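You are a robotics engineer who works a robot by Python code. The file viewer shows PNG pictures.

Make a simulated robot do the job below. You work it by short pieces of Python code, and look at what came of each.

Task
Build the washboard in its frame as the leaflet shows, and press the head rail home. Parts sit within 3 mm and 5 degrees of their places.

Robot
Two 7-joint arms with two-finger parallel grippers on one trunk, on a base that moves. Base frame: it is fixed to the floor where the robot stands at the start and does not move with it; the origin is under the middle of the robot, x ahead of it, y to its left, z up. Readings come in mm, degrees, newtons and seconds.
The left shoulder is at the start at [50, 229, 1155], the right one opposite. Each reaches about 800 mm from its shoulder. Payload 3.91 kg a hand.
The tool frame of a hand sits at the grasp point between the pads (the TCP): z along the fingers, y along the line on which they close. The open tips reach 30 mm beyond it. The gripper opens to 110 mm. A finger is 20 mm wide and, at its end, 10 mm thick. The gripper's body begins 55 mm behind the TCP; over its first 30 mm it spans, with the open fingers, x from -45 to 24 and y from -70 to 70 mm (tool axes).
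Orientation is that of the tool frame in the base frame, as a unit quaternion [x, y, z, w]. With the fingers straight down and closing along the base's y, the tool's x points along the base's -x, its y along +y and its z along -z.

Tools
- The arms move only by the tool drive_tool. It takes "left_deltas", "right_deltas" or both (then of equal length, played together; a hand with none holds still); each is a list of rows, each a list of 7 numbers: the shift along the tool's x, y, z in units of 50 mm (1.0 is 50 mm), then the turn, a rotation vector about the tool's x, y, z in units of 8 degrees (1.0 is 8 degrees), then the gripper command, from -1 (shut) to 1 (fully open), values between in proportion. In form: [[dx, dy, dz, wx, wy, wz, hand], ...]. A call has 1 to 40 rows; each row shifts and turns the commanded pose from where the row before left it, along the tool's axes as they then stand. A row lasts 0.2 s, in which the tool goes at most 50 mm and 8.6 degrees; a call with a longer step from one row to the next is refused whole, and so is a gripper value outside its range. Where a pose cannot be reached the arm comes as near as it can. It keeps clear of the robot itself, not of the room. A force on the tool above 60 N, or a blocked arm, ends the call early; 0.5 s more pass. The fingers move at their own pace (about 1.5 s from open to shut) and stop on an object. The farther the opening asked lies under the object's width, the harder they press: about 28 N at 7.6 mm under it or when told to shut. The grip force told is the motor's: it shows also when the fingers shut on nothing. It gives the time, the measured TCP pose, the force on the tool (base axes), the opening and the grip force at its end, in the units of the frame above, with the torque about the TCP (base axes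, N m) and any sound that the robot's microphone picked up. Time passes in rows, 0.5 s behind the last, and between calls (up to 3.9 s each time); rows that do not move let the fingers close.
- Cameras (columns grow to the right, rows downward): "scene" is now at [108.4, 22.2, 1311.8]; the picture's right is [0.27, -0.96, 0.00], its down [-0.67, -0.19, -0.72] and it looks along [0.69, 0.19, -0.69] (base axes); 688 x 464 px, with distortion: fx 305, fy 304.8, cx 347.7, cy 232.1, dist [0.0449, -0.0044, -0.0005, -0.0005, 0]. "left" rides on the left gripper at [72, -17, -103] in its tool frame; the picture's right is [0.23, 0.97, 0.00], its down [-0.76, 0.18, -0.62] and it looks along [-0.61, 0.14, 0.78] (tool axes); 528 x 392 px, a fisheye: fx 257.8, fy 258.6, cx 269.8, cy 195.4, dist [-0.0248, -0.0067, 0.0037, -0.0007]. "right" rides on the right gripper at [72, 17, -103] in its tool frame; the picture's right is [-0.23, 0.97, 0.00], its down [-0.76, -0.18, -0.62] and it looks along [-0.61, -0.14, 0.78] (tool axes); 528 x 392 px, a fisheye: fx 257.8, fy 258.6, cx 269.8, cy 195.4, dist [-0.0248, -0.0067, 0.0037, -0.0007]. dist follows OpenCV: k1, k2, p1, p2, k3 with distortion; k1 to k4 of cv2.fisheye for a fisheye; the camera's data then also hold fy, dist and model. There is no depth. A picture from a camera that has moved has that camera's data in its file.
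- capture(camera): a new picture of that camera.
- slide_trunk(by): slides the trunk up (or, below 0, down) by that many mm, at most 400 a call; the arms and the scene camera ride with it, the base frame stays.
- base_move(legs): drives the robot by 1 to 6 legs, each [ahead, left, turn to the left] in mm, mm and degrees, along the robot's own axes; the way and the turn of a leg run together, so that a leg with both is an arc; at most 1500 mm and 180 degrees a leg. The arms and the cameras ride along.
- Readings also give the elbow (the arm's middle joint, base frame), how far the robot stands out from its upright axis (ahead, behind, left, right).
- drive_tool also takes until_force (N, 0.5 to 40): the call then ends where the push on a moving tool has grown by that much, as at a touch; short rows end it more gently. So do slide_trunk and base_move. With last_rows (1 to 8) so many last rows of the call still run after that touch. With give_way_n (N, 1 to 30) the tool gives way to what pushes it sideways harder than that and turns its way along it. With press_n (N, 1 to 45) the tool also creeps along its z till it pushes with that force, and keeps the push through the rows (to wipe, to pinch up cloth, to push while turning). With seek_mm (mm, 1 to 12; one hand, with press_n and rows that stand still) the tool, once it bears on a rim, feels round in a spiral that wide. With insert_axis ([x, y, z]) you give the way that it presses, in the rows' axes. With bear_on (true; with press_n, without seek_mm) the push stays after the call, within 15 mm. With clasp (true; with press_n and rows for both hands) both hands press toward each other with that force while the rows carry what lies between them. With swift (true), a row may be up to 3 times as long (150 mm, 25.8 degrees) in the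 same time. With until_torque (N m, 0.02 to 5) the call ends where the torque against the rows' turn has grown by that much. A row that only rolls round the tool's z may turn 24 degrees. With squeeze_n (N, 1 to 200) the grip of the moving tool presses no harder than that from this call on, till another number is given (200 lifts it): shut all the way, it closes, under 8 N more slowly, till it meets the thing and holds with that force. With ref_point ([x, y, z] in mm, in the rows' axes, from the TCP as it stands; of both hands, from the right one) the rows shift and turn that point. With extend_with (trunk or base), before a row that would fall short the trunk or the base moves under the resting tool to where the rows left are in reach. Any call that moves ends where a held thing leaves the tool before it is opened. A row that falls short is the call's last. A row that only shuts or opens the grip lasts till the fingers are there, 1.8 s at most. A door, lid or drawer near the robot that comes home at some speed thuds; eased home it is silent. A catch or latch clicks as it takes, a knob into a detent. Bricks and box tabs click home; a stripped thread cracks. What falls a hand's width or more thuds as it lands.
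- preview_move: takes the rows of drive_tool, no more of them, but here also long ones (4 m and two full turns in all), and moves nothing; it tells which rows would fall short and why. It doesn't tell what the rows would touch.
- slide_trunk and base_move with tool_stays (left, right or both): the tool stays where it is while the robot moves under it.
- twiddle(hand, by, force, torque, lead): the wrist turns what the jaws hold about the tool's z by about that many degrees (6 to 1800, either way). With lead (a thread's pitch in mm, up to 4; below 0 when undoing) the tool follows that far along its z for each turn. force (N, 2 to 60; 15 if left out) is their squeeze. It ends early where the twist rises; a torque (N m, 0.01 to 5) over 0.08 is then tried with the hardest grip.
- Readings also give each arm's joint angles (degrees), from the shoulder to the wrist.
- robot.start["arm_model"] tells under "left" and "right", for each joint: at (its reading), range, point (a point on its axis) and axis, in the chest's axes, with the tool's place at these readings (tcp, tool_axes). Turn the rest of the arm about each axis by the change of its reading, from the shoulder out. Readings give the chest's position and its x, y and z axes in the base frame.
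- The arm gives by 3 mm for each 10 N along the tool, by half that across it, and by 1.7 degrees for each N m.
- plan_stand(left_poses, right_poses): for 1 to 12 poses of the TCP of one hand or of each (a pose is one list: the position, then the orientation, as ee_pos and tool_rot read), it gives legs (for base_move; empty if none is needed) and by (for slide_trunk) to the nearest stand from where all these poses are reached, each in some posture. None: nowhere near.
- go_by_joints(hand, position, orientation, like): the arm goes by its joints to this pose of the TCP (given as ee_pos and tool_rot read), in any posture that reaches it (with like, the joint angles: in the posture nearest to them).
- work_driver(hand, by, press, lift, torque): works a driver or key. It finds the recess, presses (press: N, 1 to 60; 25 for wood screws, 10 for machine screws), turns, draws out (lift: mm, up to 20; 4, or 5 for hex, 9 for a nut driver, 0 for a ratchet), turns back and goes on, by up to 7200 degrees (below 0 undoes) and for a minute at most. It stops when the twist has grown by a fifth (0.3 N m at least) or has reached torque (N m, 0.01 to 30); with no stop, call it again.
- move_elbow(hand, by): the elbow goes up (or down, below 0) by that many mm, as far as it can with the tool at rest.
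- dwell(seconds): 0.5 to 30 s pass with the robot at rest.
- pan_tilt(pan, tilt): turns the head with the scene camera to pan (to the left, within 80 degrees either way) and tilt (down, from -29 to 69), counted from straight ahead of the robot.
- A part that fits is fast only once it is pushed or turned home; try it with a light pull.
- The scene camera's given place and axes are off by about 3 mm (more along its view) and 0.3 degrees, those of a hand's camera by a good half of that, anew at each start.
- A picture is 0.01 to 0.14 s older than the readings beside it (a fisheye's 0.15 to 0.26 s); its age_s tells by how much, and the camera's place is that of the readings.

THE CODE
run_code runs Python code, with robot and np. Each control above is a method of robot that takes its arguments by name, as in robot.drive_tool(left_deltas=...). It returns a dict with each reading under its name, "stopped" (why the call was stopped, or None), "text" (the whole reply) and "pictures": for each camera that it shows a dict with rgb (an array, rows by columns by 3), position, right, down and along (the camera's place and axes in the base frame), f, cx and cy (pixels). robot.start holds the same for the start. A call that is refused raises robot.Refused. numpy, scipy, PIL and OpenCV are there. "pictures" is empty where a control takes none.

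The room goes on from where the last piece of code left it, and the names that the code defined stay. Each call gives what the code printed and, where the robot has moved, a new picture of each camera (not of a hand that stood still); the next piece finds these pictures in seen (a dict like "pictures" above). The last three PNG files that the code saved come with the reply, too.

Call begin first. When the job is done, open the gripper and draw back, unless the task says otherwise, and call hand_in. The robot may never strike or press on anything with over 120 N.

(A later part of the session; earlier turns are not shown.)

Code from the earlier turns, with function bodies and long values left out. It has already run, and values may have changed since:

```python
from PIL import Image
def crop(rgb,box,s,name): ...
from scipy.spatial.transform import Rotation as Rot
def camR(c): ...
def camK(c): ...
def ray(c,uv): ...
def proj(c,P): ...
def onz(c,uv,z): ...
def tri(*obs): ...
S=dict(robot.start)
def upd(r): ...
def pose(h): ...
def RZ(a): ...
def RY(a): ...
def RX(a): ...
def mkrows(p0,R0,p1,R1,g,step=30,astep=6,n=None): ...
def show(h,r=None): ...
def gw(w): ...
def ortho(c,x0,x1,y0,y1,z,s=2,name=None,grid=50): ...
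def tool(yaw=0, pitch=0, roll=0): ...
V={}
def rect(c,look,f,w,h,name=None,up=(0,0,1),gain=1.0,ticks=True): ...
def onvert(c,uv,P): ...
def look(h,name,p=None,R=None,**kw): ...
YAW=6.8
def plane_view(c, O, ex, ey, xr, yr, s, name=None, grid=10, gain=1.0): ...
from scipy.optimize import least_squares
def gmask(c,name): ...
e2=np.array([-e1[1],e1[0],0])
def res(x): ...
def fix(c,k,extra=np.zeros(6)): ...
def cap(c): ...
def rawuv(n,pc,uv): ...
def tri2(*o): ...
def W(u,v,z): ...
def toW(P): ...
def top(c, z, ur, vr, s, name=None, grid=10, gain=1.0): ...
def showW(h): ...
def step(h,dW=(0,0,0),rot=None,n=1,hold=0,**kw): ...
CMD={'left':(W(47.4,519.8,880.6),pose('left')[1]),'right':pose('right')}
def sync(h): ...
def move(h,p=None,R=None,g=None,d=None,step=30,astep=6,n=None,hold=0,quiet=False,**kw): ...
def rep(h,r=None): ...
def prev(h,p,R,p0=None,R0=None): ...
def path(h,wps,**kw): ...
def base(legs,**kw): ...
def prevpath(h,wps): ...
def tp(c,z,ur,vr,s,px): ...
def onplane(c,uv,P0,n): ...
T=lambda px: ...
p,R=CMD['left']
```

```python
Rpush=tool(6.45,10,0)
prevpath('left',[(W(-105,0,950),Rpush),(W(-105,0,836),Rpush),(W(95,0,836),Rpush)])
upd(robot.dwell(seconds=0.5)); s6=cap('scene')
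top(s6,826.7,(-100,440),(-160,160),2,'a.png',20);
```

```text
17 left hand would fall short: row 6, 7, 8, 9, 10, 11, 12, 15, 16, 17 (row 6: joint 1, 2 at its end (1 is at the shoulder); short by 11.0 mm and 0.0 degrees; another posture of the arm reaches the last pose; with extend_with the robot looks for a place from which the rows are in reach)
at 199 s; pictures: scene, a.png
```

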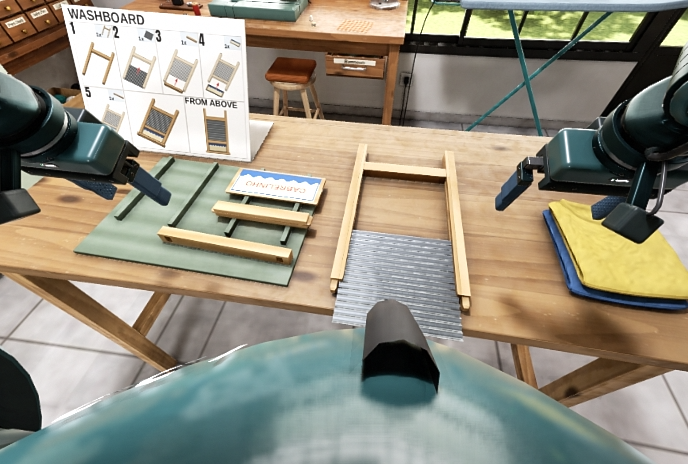

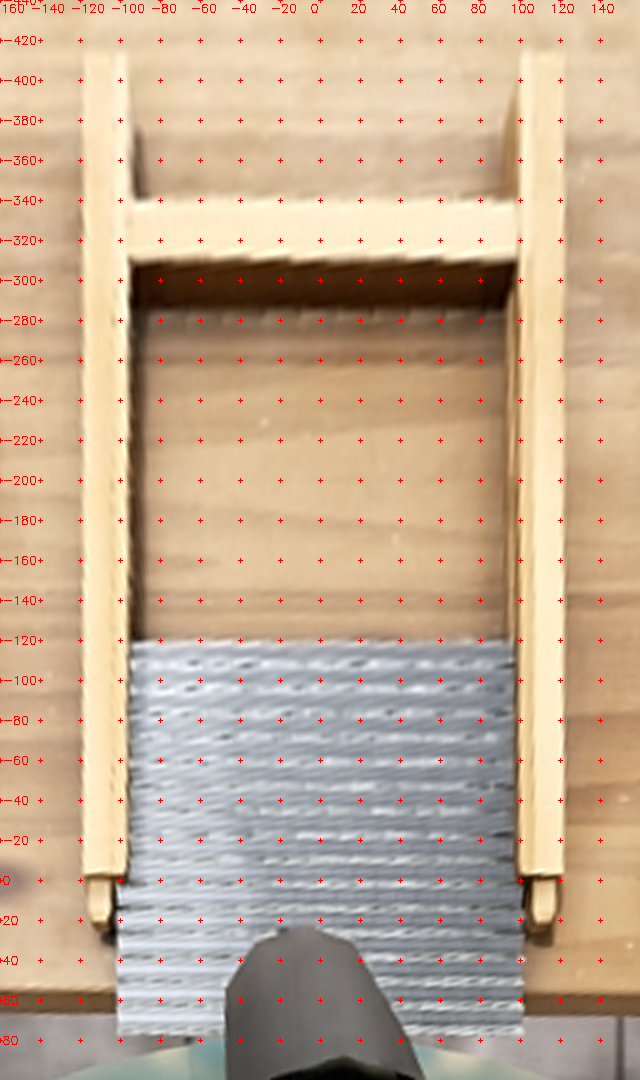

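```python
AM=robot.start['arm_model']
def fk(h,q):
    m=AM[h]; Rm=np.eye(3); t=np.zeros(3); pts=[]
    for i in range(7):
        a=np.array(m['axis'][i]); a=a/np.linalg.norm(a); pt=np.array(m['point'][i])
        pts.append(Rm@pt+t)
        Ri=Rot.from_rotvec(a*np.radians(q[i]-m['at'][i])).as_matrix()
        t=t+Rm@(pt-Ri@pt); Rm=Rm@Ri
    C=np.array(S['chest axes']).T; c=np.array(S['chest position'])
    return C@(Rm@np.array(m['tcp'])+t)+c, Rot.from_matrix(C@Rm@np.array(m['tool_axes']).T), np.array(pts)@C.T+c
print(fk('left',S['left_joint angles'])[0],S['left_ee_pos'])
def iks(h,p,R,N=25,seed=0):
    rg=np.array(AM[h]['range']); mid=rg.mean(1); hw=(rg[:,1]-rg[:,0])/2; rs=np.random.RandomState(seed); out=[]
    def f(q):
        a,b,_=fk(h,q); return np.r_[a-p,np.degrees((b*R.inv()).as_rotvec())*3,0.3*((q-mid)/hw)**3]
    for i in range(N):
        s=least_squares(f,mid+hw*rs.uniform(-.8,.8,7),bounds=(rg[:,0],rg[:,1]),max_nfev=120)
        if np.linalg.norm(s.fun[:6])<1:
            mg=np.min(np.minimum(s.x-rg[:,0],rg[:,1]-s.x))
            if not any(np.abs(s.x-o[1]).max()<25 for o in out): out.append((mg,s.x,toW(fk(h,s.x)[2][3])))
    out.sort(key=lambda o:-o[0])
    for o in out[:5]: print('  margin %.0f'%o[0],o[1].round(0),'elbow',o[2].round(0))
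    return out
for p,R in [(W(-105,0,836),Rpush),(W(95,0,836),Rpush),(W(222,282,850),tool(6,0,90)),(W(222,282,850),tool(6,0,-90)),(W(-60,0,840),tool(6,0,90)),(W(-60,0,840),tool(6,0,-90))]:
    print(toW(p)); iks('left',p,R,14)
```

```text
[ 476.29  354.57 1010.09] [475.9, 354.1, 1010.0]
[-105.    0.  836.]
  margin 27 [  80.    4. -108.  117. -117.   83.  -62.] elbow [ -22.  270. 1088.]
  margin 26 [  74.    5. -103.  117.   60.  -89.  115.] elbow [ -30.  279. 1058.]
  margin 0 [ -10.  -23.  -46.  117.  -33. -115.   26.] elbow [-360.  134.  870.]
  margin 0 [ -10.  -23.  -46.  117.  147.  115. -154.] elbow [-360.  134.  870.]
[ 95.   0. 836.]
  margin 28 [  82.    5. -103.   81. -106.   74. -100.] elbow [ -20.  279. 1100.]
  margin 24 [  94.    1. -119.   81.   88.  -61.   82.] elbow [ -17.  257. 1159.]
  margin 12 [  46.   -2.  -56.   81.   29. -103.   57.] elbow [-95. 244. 943.]
[222. 282. 850.]
  margin 31 [ 75.  28. -82.  55.  78. -84. -64.] elbow [ -53.  397. 1078.]
  margin 31 [  74.   28.  -80.   55. -103.   84.  116.] elbow [ -54.  397. 1075.]
  margin 19 [ 62.  23. -50.  55.  53. -96. -70.] elbow [ -64.  375. 1023.]
  margin 9 [  56.  -14.   32.   55.  -35. -102. -108.] elbow [-65. 205. 994.]
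  margin 8 [  52.    4.   -5.   55.    7. -107.  -89.] elbow [-71. 289. 973.]
[222. 282. 850.]
  margin 35 [ 78.  28. -89.  55.  84. -80. 116.] elbow [ -50.  398. 1092.]
  margin 32 [  75.   28.  -82.   55. -102.   83.  -64.] elbow [ -53.  397. 1078.]
  margin 15 [  58.   19.  -38.   55.   42. -100.  106.] elbow [ -67.  357. 1004.]
  margin 8 [  52.    4.   -5.   55.    6. -107.   91.] elbow [-71. 287. 973.]
  margin 4 [  61.  -19.   47.   55.  131.   97. -113.] elbow [ -60.  181. 1015.]
[-60.   0. 840.]
  margin 31 [  77.    8. -100.  107.   74.  -83.    9.] elbow [ -27.  296. 1073.]
  margin 4 [  88.    5. -110.  107.  -98.   71. -168.] elbow [ -17.  280. 1130.]
  margin 0 [  43.    5.  -69.  107. -134.  113.  172.] elbow [-110.  278.  927.]
[-60.   0. 840.]
  margin 30 [  83.    7. -106.  107. -102.   77.   11.] elbow [ -20.  289. 1104.]
  margin 0 [  43.    5.  -69.  107.   46. -113.  172.] elbow [-110.  278.  927.]
at 199 s; pictures: none, as the robot has not moved
```

```python
def gbj(h,p,R,like):
    r=upd(robot.go_by_joints(hand=h,position=[float(x) for x in p],orientation=[float(x) for x in R.as_quat()],like=like))
    CMD[h]=(np.array(p,float),R); rep(h,r); print(S[h+'_joint angles'],toW(S[h+'_elbow'])); return r
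move('left',W(-20,330,1060),tool(YAW,10,0))
gbj('left',W(-10,200,1040),Rpush,[95,25,-100,115,90,-85,80])
prevpath('left',[(W(-105,0,950),Rpush),(W(-105,0,836),Rpush),(W(95,0,836),Rpush)])
```

```text
left t 199.8 W [ -20.3   331.44 1059.8 ] err [-0.3   1.44 -0.2 ] aerr [ 0.08 -0.12  0.12] F [ 0.4  -0.05  0.4 ] T [-0.02 -0.01 -0.02] w 69.6 gf 0.0
left t 205.1 W [ -10.41  199.84 1041.1 ] err [-0.41 -0.16  1.1 ] aerr [ 0.   -0.11 -0.01] F [-0.01 -0.1   0.7 ] T [-0.02  0.   -0.01] w 69.6 gf 0.1
[104.4, 49.0, -89.6, 128.3, 94.7, -91.0, 78.7] [-115.33  490.51 1207.6 ]
14 every row is in reach
at 205 s; pictures: scene, left
```

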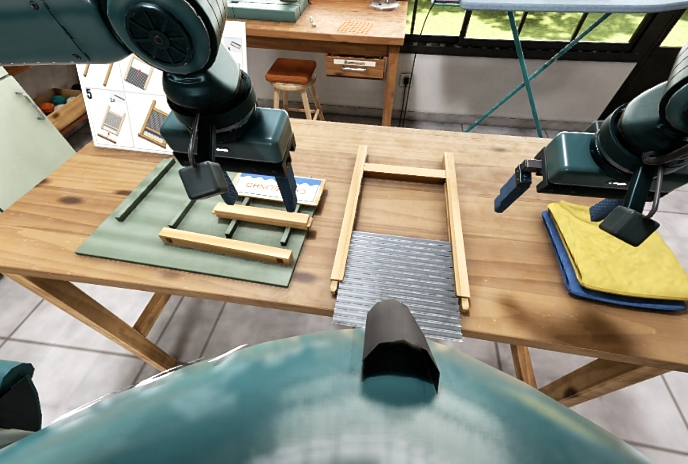

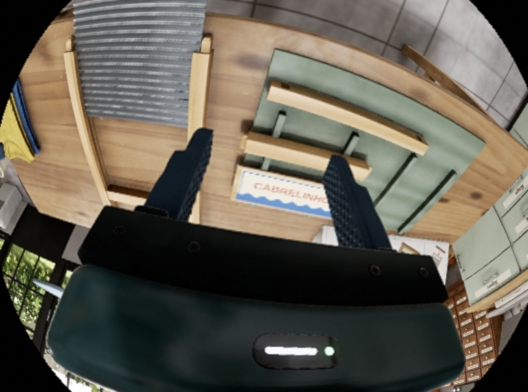

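```python
move('left',W(-108,0,950),Rpush)
move('left',W(-108,0,837.5),Rpush,step=15)
c=cap('left'); rect(c,W(-60,0,815),600,1200,700,'a.png',gain=1.2)
move('left',W(-20,-0.5,837.5),Rpush,step=4,until_force=4,hold=3)
```

```text
left t 207.4 W [-107.24   -0.71  950.7 ] err [ 0.76 -0.71  0.7 ] aerr [0.   0.01 0.11] F [ 0.34 -0.54  0.2 ] T [ 0.   -0.05  0.  ] w 69.6 gf 0.0
left t 209.4 W [-106.78   -0.26  838.7 ] err [ 1.22 -0.26  1.2 ] aerr [ 0.01  0.01 -0.01] F [ 0.15 -0.42  0.5 ] T [-0.01  0.03 -0.02] w 69.6 gf 0.1
left t 214.7 W [-19.17  -0.33 837.2 ] err [ 0.83  0.17 -0.3 ] aerr [ 0.01  0.01 -0.01] F [-0.67  0.28  0.5 ] T [ 0.01 -0.01  0.01] w 69.6 gf 0.1
at 215 s; pictures: scene, left, a.png
```

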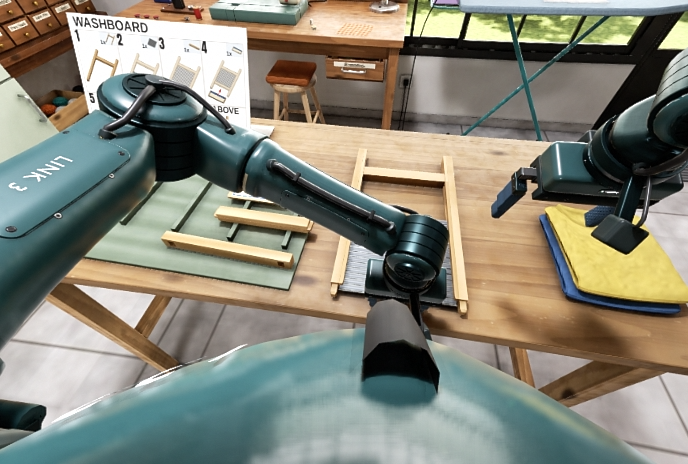

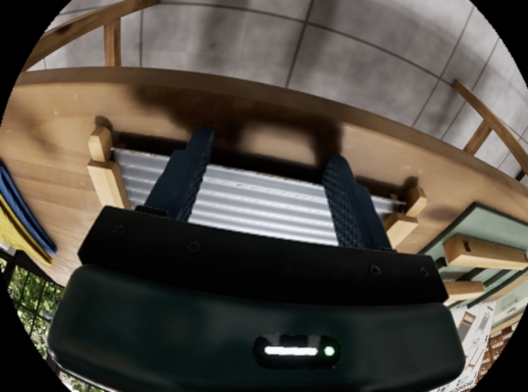

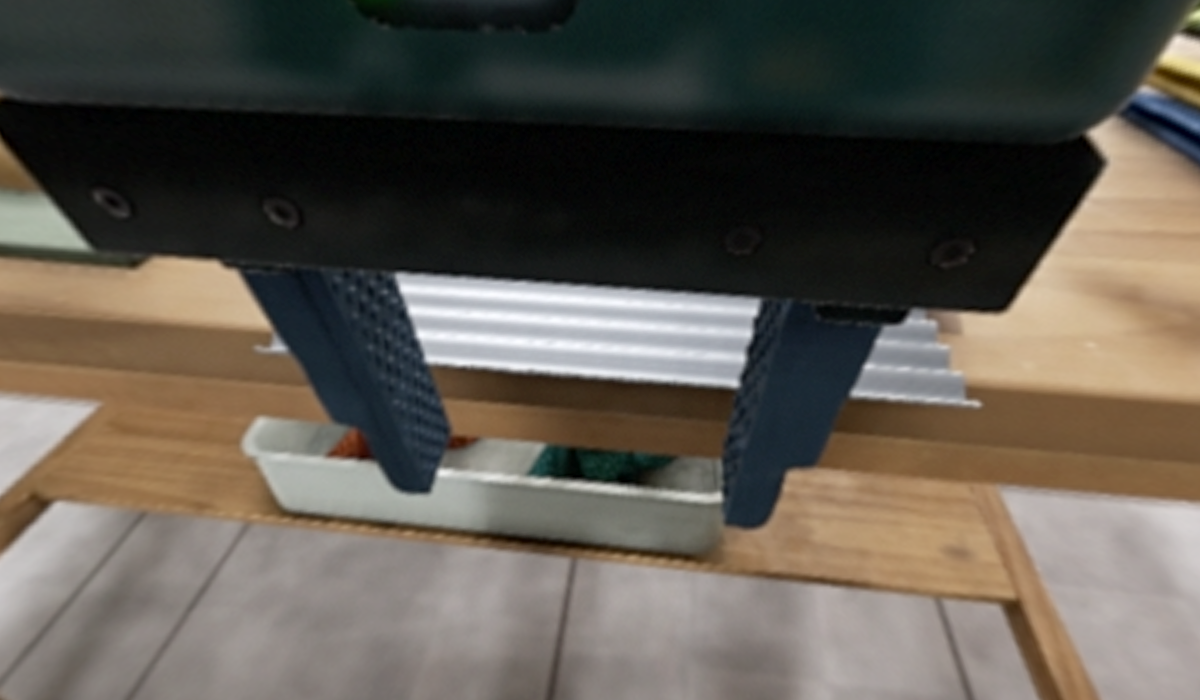

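```python
def sv(name=None,z=826.7,ur=(-60,440),s=2):
    c=cap('scene'); return top(c,z,ur,(-160,160),s,name,20)
a=sv()
move('left',W(85,-1.2,837.5),Rpush,step=4,until_force=4,hold=4)
b=sv()
move('left',W(96,-1.3,837.5),Rpush,step=1.5,until_force=2,hold=4)
c_=sv()
Image.fromarray(np.hstack([a,b,c_])).save('a.png')
```

```text
left t 221.1 W [ 86.56  -2.97 836.7 ] err [ 1.56 -1.77 -0.8 ] aerr [ 0.01  0.01 -0.01] F [-0.02 -1.   -0.5 ] T [ 0.01 -0.02 -0.01] w 69.6 gf 0.1
left t 223.7 W [ 97.76  -2.79 836.2 ] err [ 1.76 -1.49 -1.3 ] aerr [ 0.01  0.01 -0.01] F [-0.05  0.41  0.4 ] T [ 0.02 -0.    0.04] w 69.6 gf 0.1
at 224 s; pictures: scene, left, a.png
```

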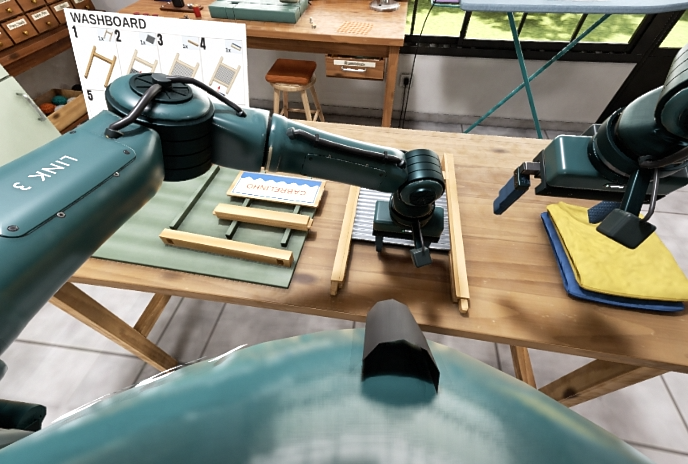

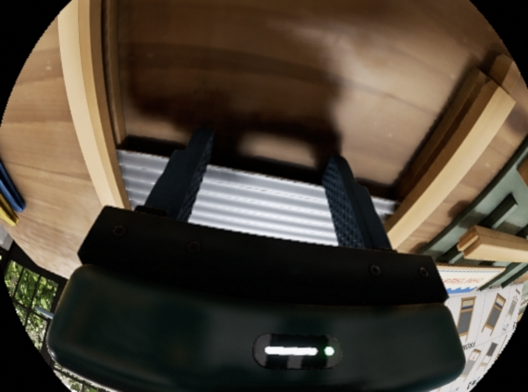

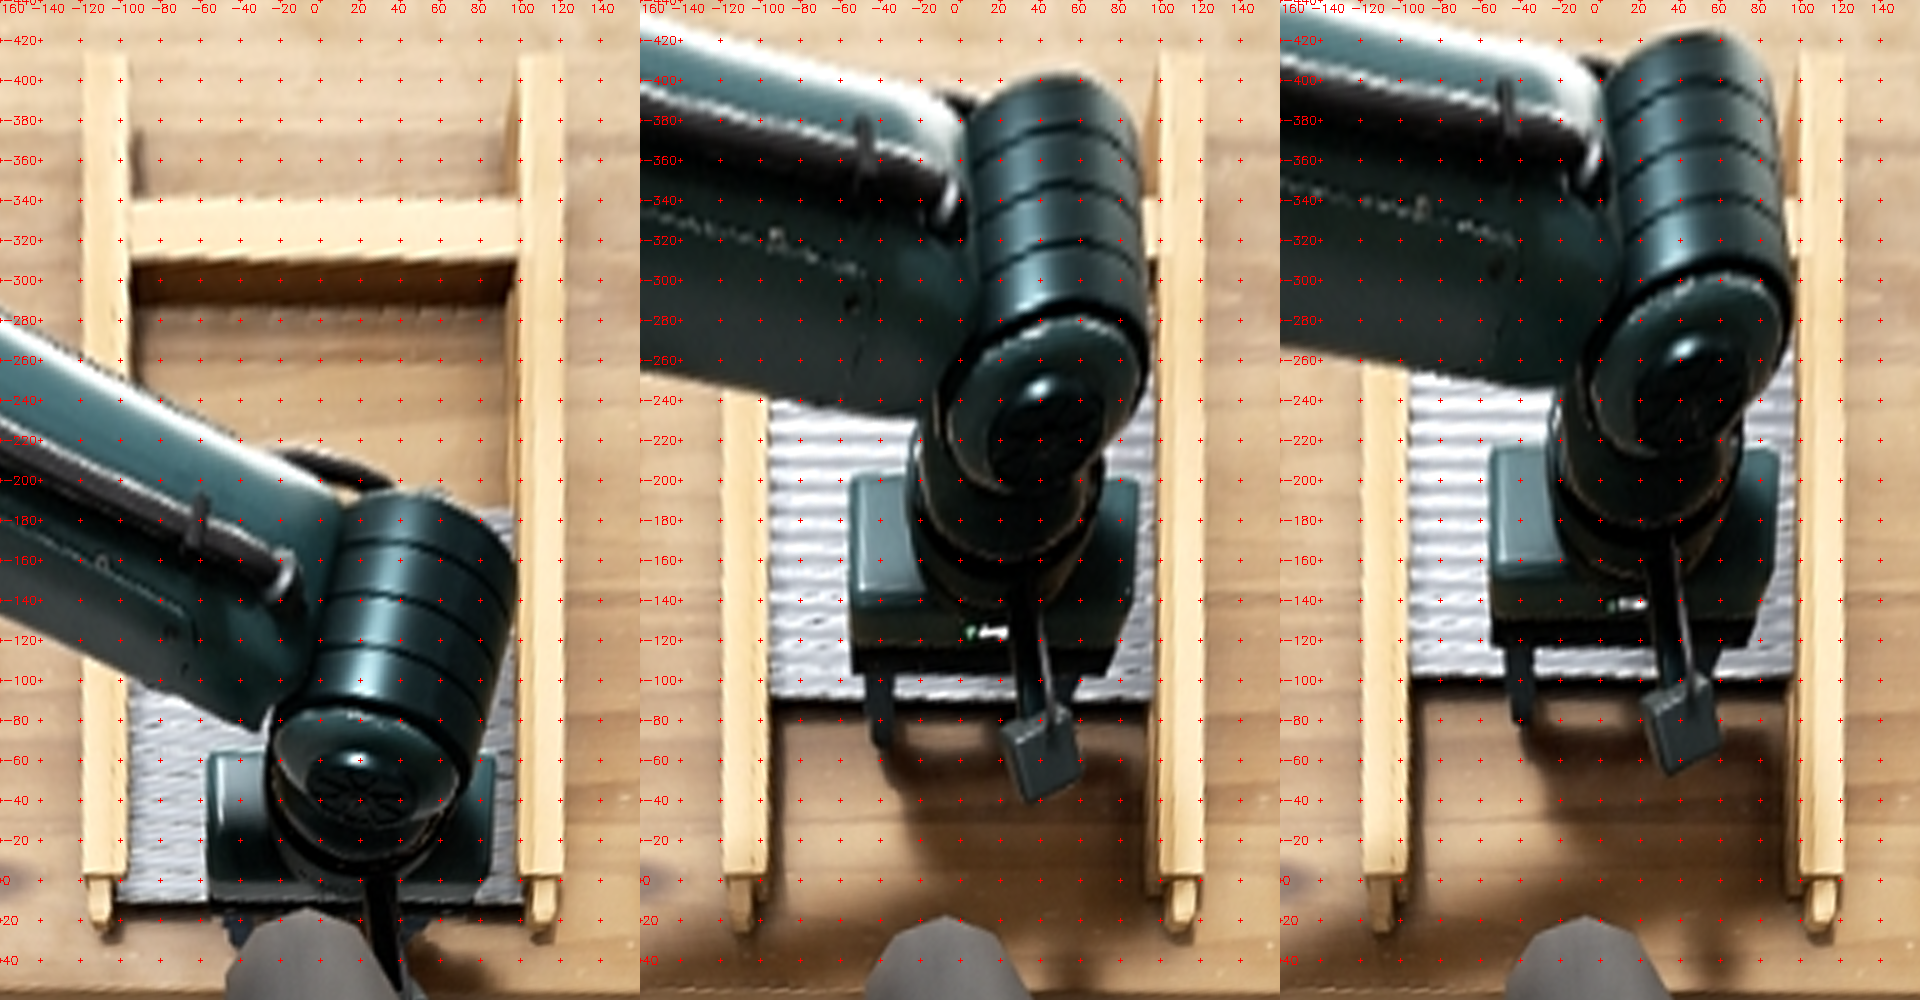

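```python
a=sv(ur=(-60,140),s=4)
move('left',W(100,-1.3,837.5),Rpush,step=1.0,until_force=2,hold=4)
b=sv(ur=(-60,140),s=4)
Image.fromarray(np.vstack([a[100:700],b[100:700]])).save('a.png')
move('left',d=(-8,0,0),step=4)
look('left','t0',W(150,0,960),tool(YAW,22,0))
top(V['t0'],816,(-30,360),(-140,140),3,'b.png',20);
```

```text
left t 225.4 W [ 99.13  -1.45 837.5 ] err [-0.   -0.15  0.  ] aerr [ 0.   -0.11 -0.01] F [0.9 0.8 0.1] T [ 0.    0.01 -0.01] w 69.6 gf 0.1
   > stopped in row 6 (left hand): the force on the tool changed by as much as was asked; the commanded pose now lies on the row's line, as far along as the tool got
left t 226.1 W [ 91.49  -0.44 837.2 ] err [ 0.37  0.86 -0.3 ] aerr [ 0.   -0.11 -0.01] F [0.72 0.12 0.  ] T [0.03 0.06 0.03] w 69.6 gf 0.1
left t 227.7 W [151.14  -0.2  959.3 ] err [ 1.14 -0.2  -0.7 ] aerr [-0.04  0.17  0.08] F [-0.92 -0.09 -0.1 ] T [0.02 0.01 0.  ] w 69.6 gf 0.0
at 228 s; pictures: scene, left, a.png, b.png
```

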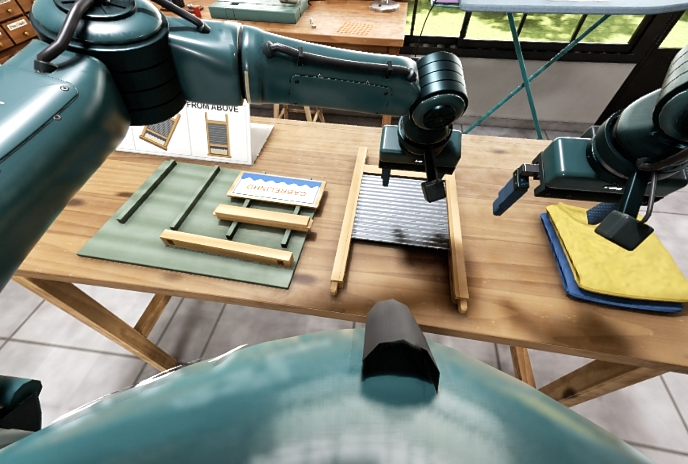

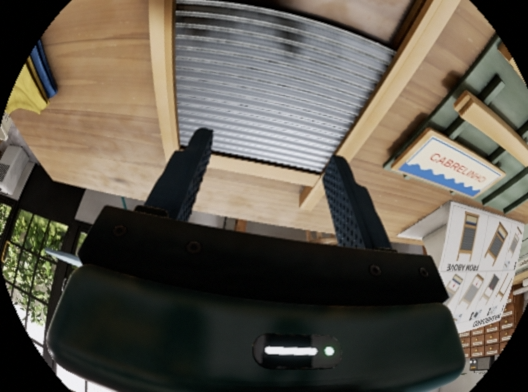

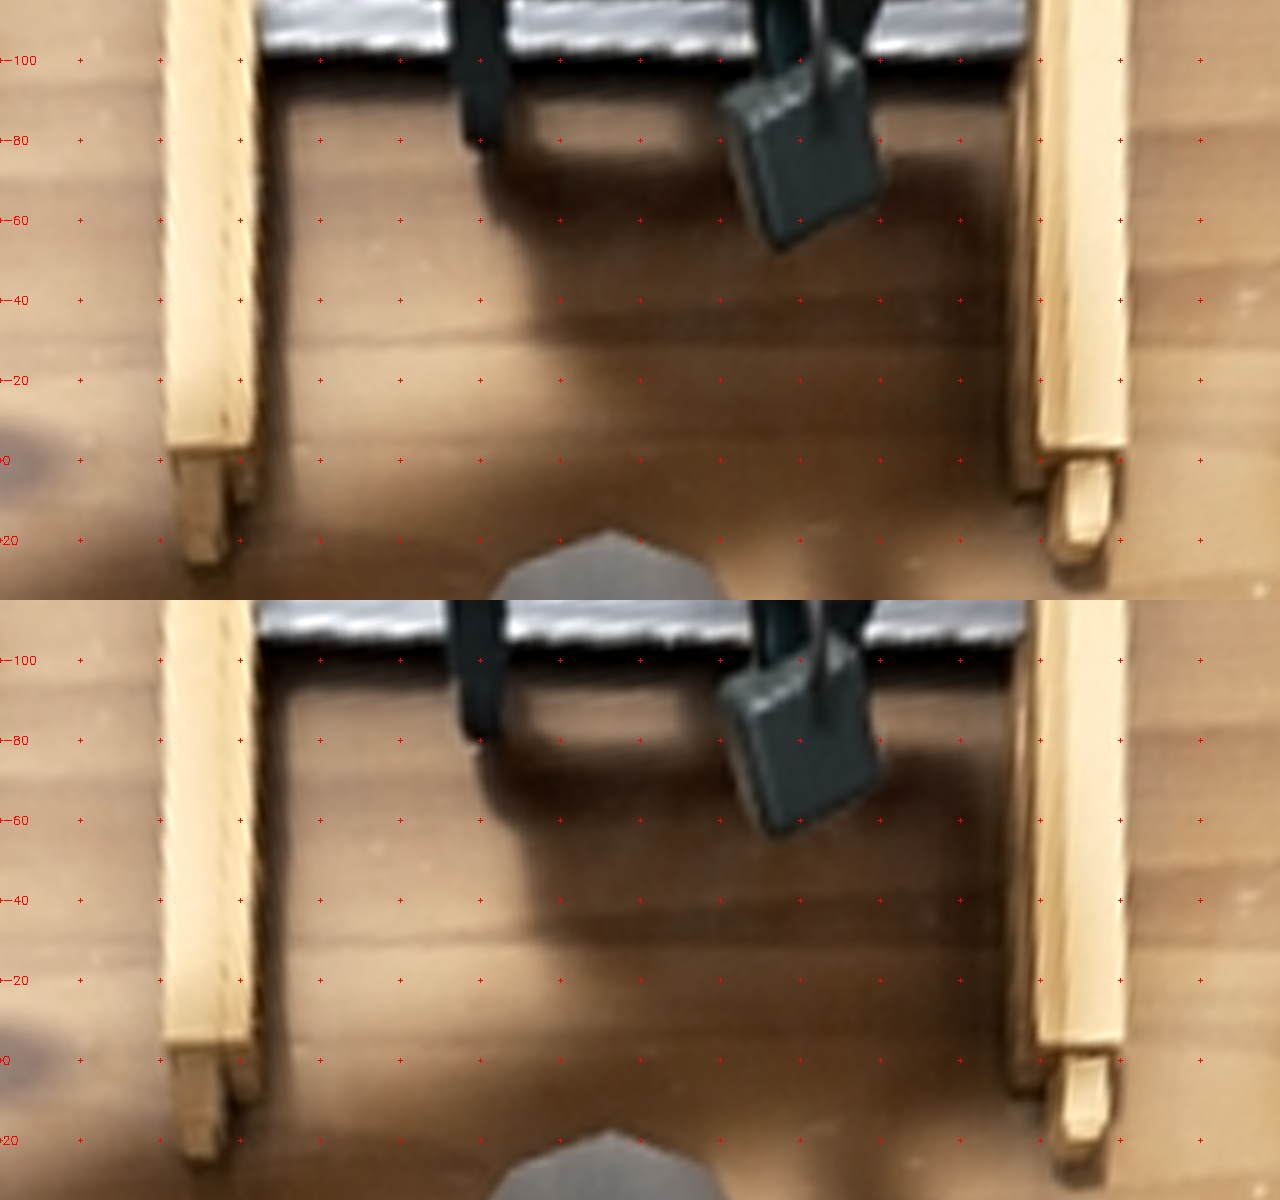

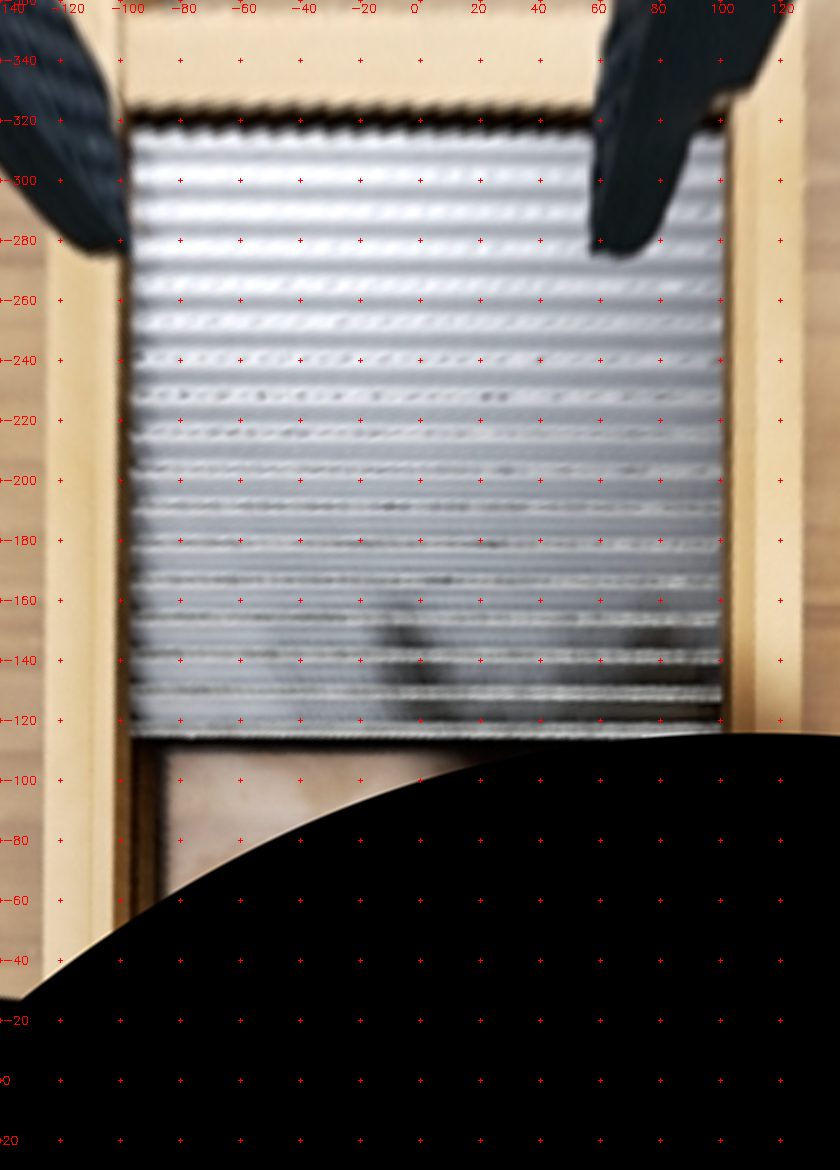

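```python
look('left','m0',W(100,282,960),tool(YAW,20,0),g=gw(70))
look('left','m1',W(140,250,950),tool(YAW,0,90))
print(S['left_joint angles'])
look('left','m2',W(150,282,960),tool(YAW,-12,165))
print(S['left_joint angles'])
M0=rect(V['m0'],W(150,282,835),900,1300,700,'a.png')
M1=rect(V['m1'],W(150,282,835),650,900,1000,'b.png',up=-e2)
M2=rect(V['m2'],W(130,282,835),800,1300,700,'c.png')
```

```text
left t 230.8 W [ 99.57 280.99 959.8 ] err [-0.43 -1.01 -0.2 ] aerr [0.17 0.14 0.22] F [-0.    0.81 -0.4 ] T [ 0.01 -0.01 -0.02] w 69.6 gf 0.0
left t 235.1 W [141.53 250.3  948.7 ] err [ 1.53  0.3  -1.3 ] aerr [-0.23  0.26  0.09] F [-0.06 -0.5   0.7 ] T [-0.03  0.    0.02] w 69.6 gf 0.0
[99.5, 39.0, -106.5, 87.2, 98.2, -79.9, -43.6]
left t 238.6 W [149.44 281.18 957.1 ] err [-0.56 -0.82 -2.9 ] aerr [ 0.01  0.2  -0.36] F [-0.26 -0.47 -0.5 ] T [-0.   -0.01 -0.01] w 69.6 gf 0.2
[95.0, 35.7, -101.4, 71.6, 103.5, -93.3, -130.4]
at 239 s; pictures: scene, left, a.png, b.png, c.png
```

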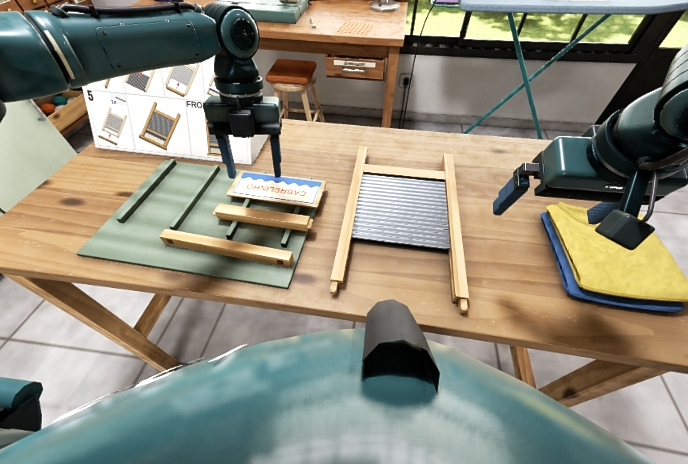

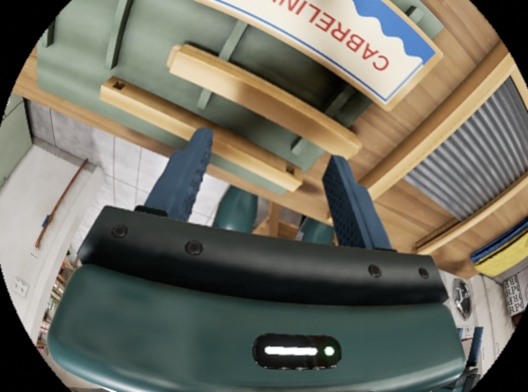

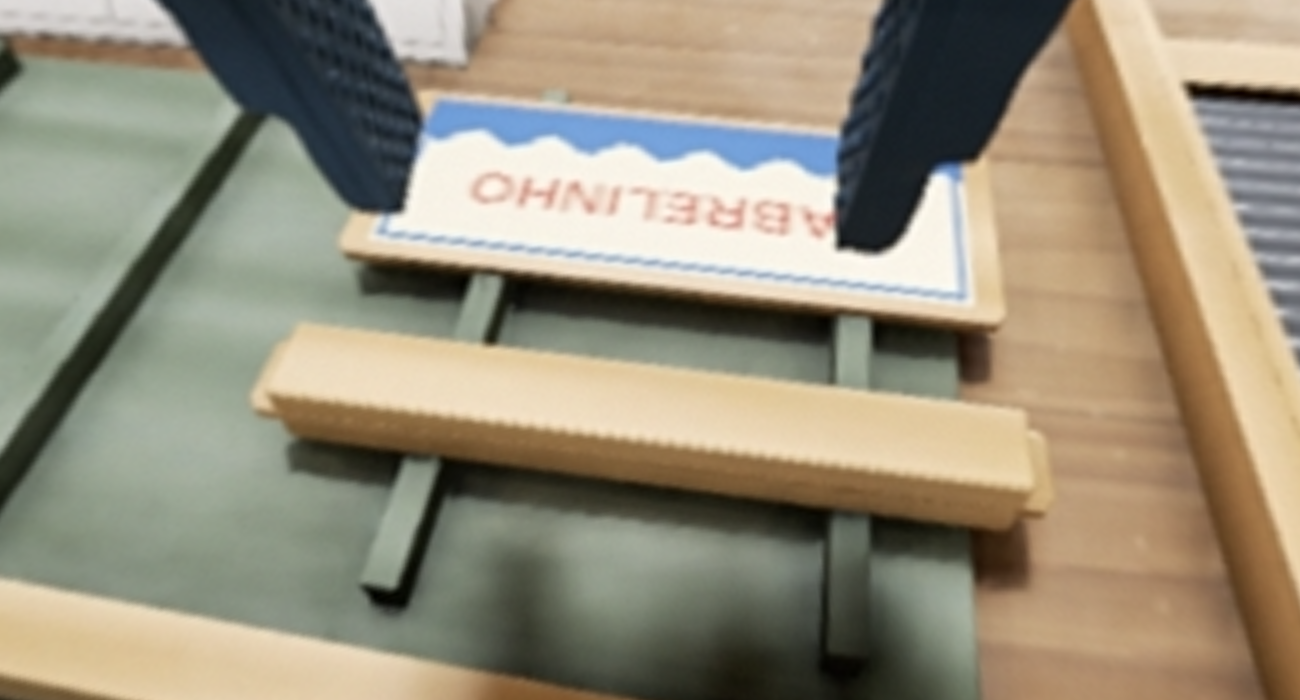

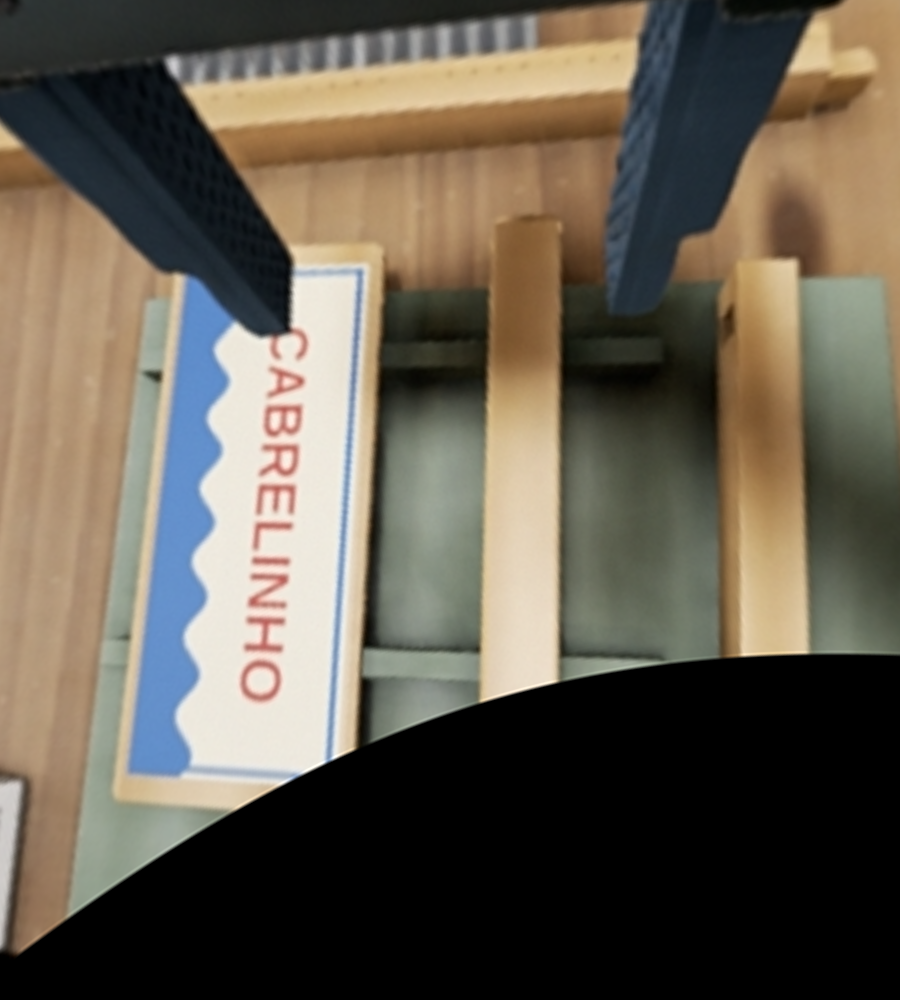

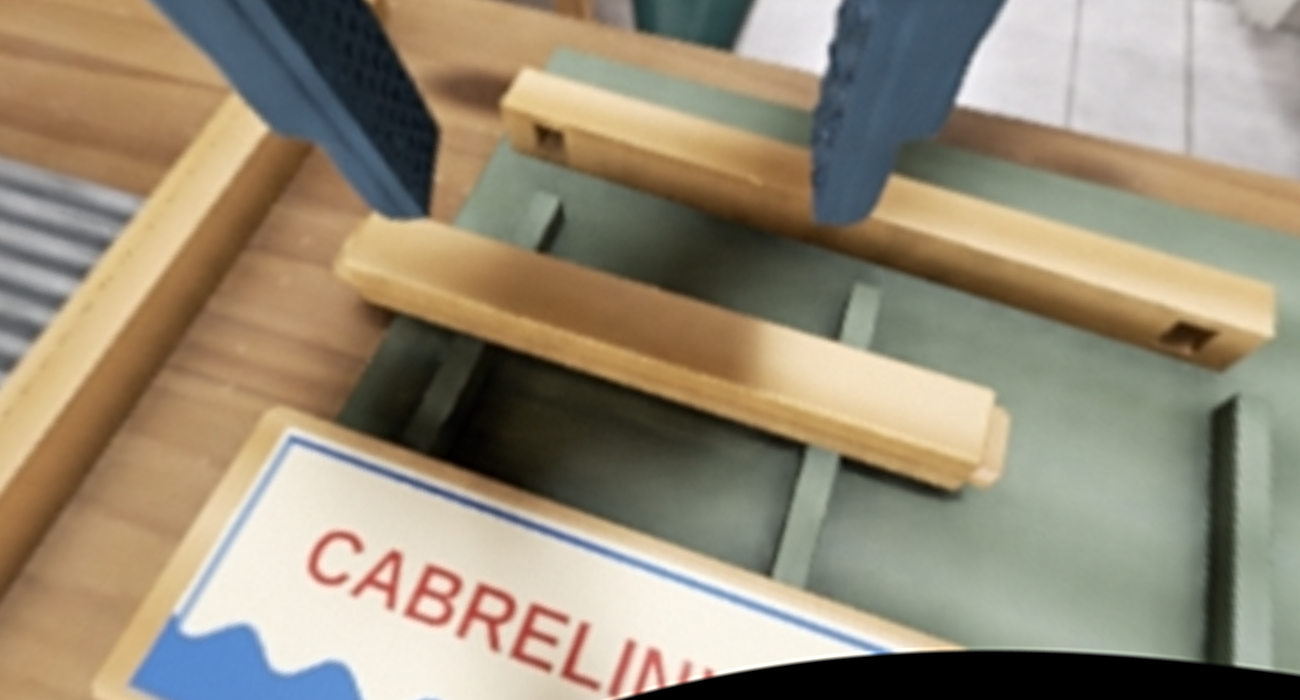

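```python
for n,o in dict(
 mNL=[(M0,(268,392)),(M2,(994,391))], mFL=[(M0,(299,324)),(M2,(980,464))],
 mNR=[(M0,(1031,488)),(M1,(561,220))], mFR=[(M0,(1024,409)),(M1,(494,223)),(M2,(341,256))],
 pNR=[(M0,(1001,320)),(M1,(382,245)),(M2,(272,405))], pFL=[(M1,(113,797)),(M0,(420,91))], pblue=[(M0,(967,299)),(M1,(362,270)),(M2,(291,438))],
 hFR=[(M2,(502,103)),(M1,(735,261))],hNR=[(M2,(523,67)),(M1,(798,258))]).items():
    P,e=tri(*o); print(n,toW(P),e)
print(toW(onz(M2,(1273,336),834)),toW(onz(M2,(1273,286),834)))
a=top(V['m0'],846,(100,170),(160,400),5,grid=10);b=top(V['m2'],846,(100,170),(160,400),5,grid=10);c_=top(V['m1'],846,(100,170),(160,400),5,grid=10)
Image.fromarray(np.vstack([a,b,c_])).save('a.png')
```

```text
mNL [117.97 378.38 843.68] [3.0, 2.8]
mFL [140.83 377.74 843.97] [0.3, 0.3]
mNR [109.86 187.14 847.03] [1.2, 0.8]
mFR [133.26 185.19 846.09] [1.0, 0.9, 1.7]
pNR [178.14 179.8  828.68] [2.1, 2.2, 2.6]
pFL [267.87 382.45 829.16] [0.1, 0.1]
pblue [185.78 189.44 828.06] [1.3, 1.7, 1.5]
hFR [ 50.21 200.37 835.54] [1.3, 1.4]
hNR [ 28.4  199.26 832.88] [1.3, 1.5]
[ 67.33 460.95 834.  ] [ 48.09 461.83 834.  ]
at 239 s; pictures: a.png
```

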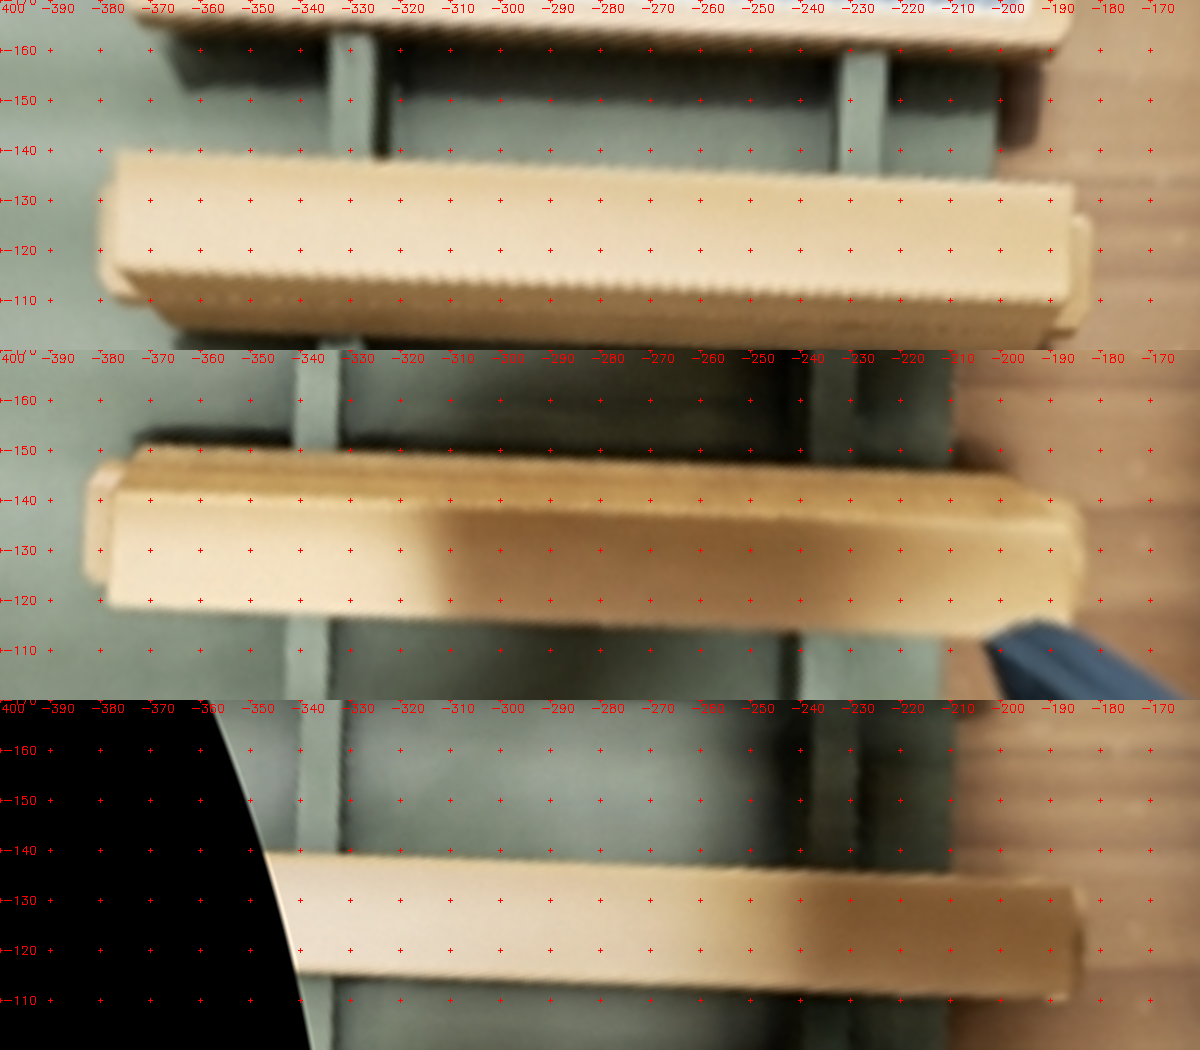

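```python
Rm=tool(YAW-1.95,0,90)
move('left',W(125.5,282,940),Rm,g=gw(50))
move('left',W(125.5,282,885),Rm,step=15)
move('left',W(125.5,282,858.5),Rm,step=5,until_force=5)
c=cap('left'); p,R=pose('left'); rect(c,p+R.apply([0,0,20]),600,800,800,'a.png',up=-e2,gain=1.3);
```

```text
left t 242.3 W [127.52 282.29 938.9 ] err [ 2.02  0.29 -1.1 ] aerr [ 0.26  0.22 -0.07] F [ 0.37 -0.25  0.2 ] T [ 0.01 -0.02 -0.02] w 49.5 gf 0.1
left t 243.5 W [125.1  281.37 882.9 ] err [-0.4  -0.63 -2.1 ] aerr [ 0.26  0.22 -0.23] F [-0.74  0.59 -0.6 ] T [-0.03  0.02  0.01] w 49.5 gf 0.0
left t 245.1 W [126.51 281.4  857.9 ] err [ 1.01 -0.6  -0.6 ] aerr [ 0.26  0.22 -0.23] F [-0.16 -0.48 -0.4 ] T [ 0.02  0.01 -0.02] w 49.5 gf 0.1
at 245 s; pictures: scene, left, a.png
```

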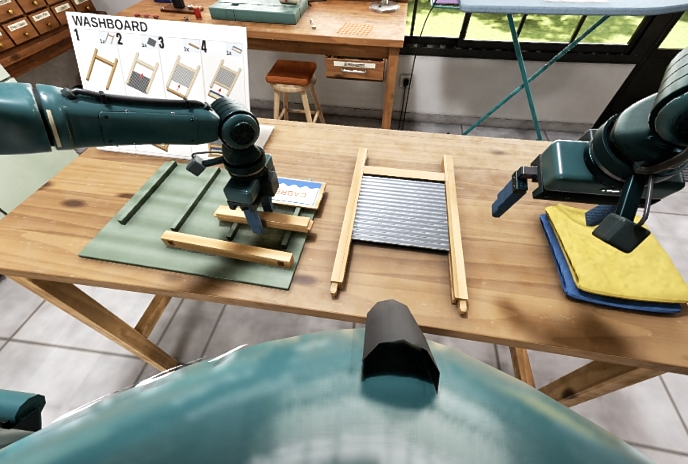

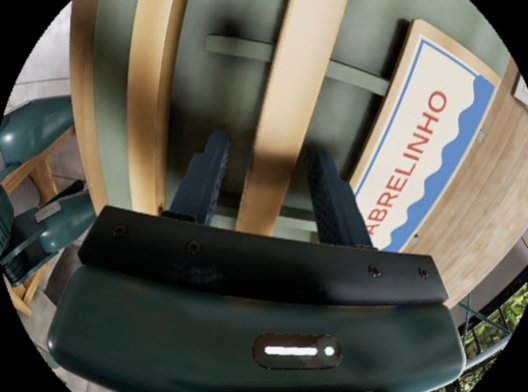

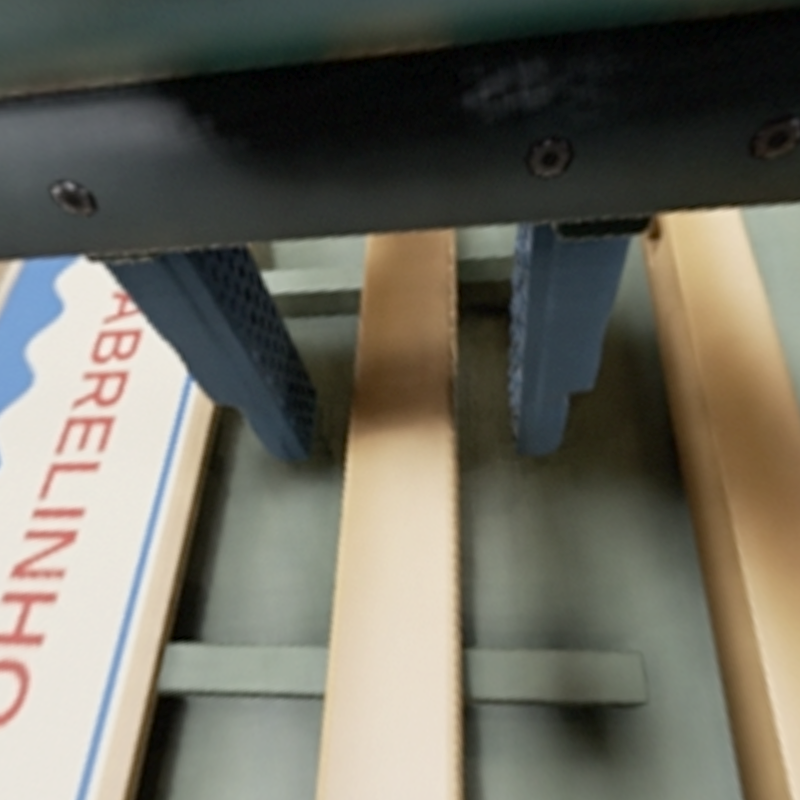

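```python
p,R=CMD['left']
path('left',[(p,R,gw(w)) for w in (40,32,26,20,10,0,0)])
move('left',d=(0,0,15),step=5)
move('left',d=(0,0,70),step=20,hold=3)
move('right',g=1.0,quiet=True)
look('right','f0',W(-10,-60,960),tool(YAW,25,0))
look('right','f1',W(-20,-20,905),tool(YAW,50,0))
print(S['right_joint angles'],toW(S['right_elbow']))
top(V['f0'],826.7,(-40,200),(-150,150),4,'a.png',20)
F1=rect(V['f1'],W(0,0,815),600,1400,600,'b.png',gain=1.2)
```

```text
left t 247.7 W [126.4  281.31 857.7 ] err [ 0.9  -0.69 -0.8 ] aerr [ 0.34  0.14 -0.23] F [-0.53 -0.24 -0.9 ] T [ 0.01 -0.02  0.  ] w 23.4 gf 28.1
left t 248.6 W [125.11 280.66 871.7 ] err [-0.39 -1.34 -1.8 ] aerr [ 0.34  0.14 -0.23] F [-0.1   0.01 -0.9 ] T [0.01 0.01 0.02] w 23.4 gf 27.8
left t 250.1 W [123.9  281.51 941.5 ] err [-1.6  -0.49 -2.  ] aerr [ 0.34  0.14 -0.23] F [ 0.41  0.05 -0.3 ] T [ 0.01 -0.    0.  ] w 23.4 gf 27.7
right t 251.9 W [-10.12 -59.52 960.9 ] err [-0.12  0.48  0.9 ] aerr [ 0.07  0.01 -0.21] F [ 0.13  0.29 -0.4 ] T [0.   0.02 0.07] w 110.3 gf 0.1
right t 253.9 W [-19.74 -19.4  903.9 ] err [ 0.26  0.6  -1.1 ] aerr [ 0.04  0.1  -0.08] F [0.05 0.4  0.  ] T [-0.02 -0.01  0.03] w 110.3 gf 0.0
[85.1, 18.2, -118.7, 135.4, -156.7, 101.9, -55.1] [ -25.77 -265.92 1125.  ]
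at 254 s; pictures: scene, right, left, a.png, b.png
```

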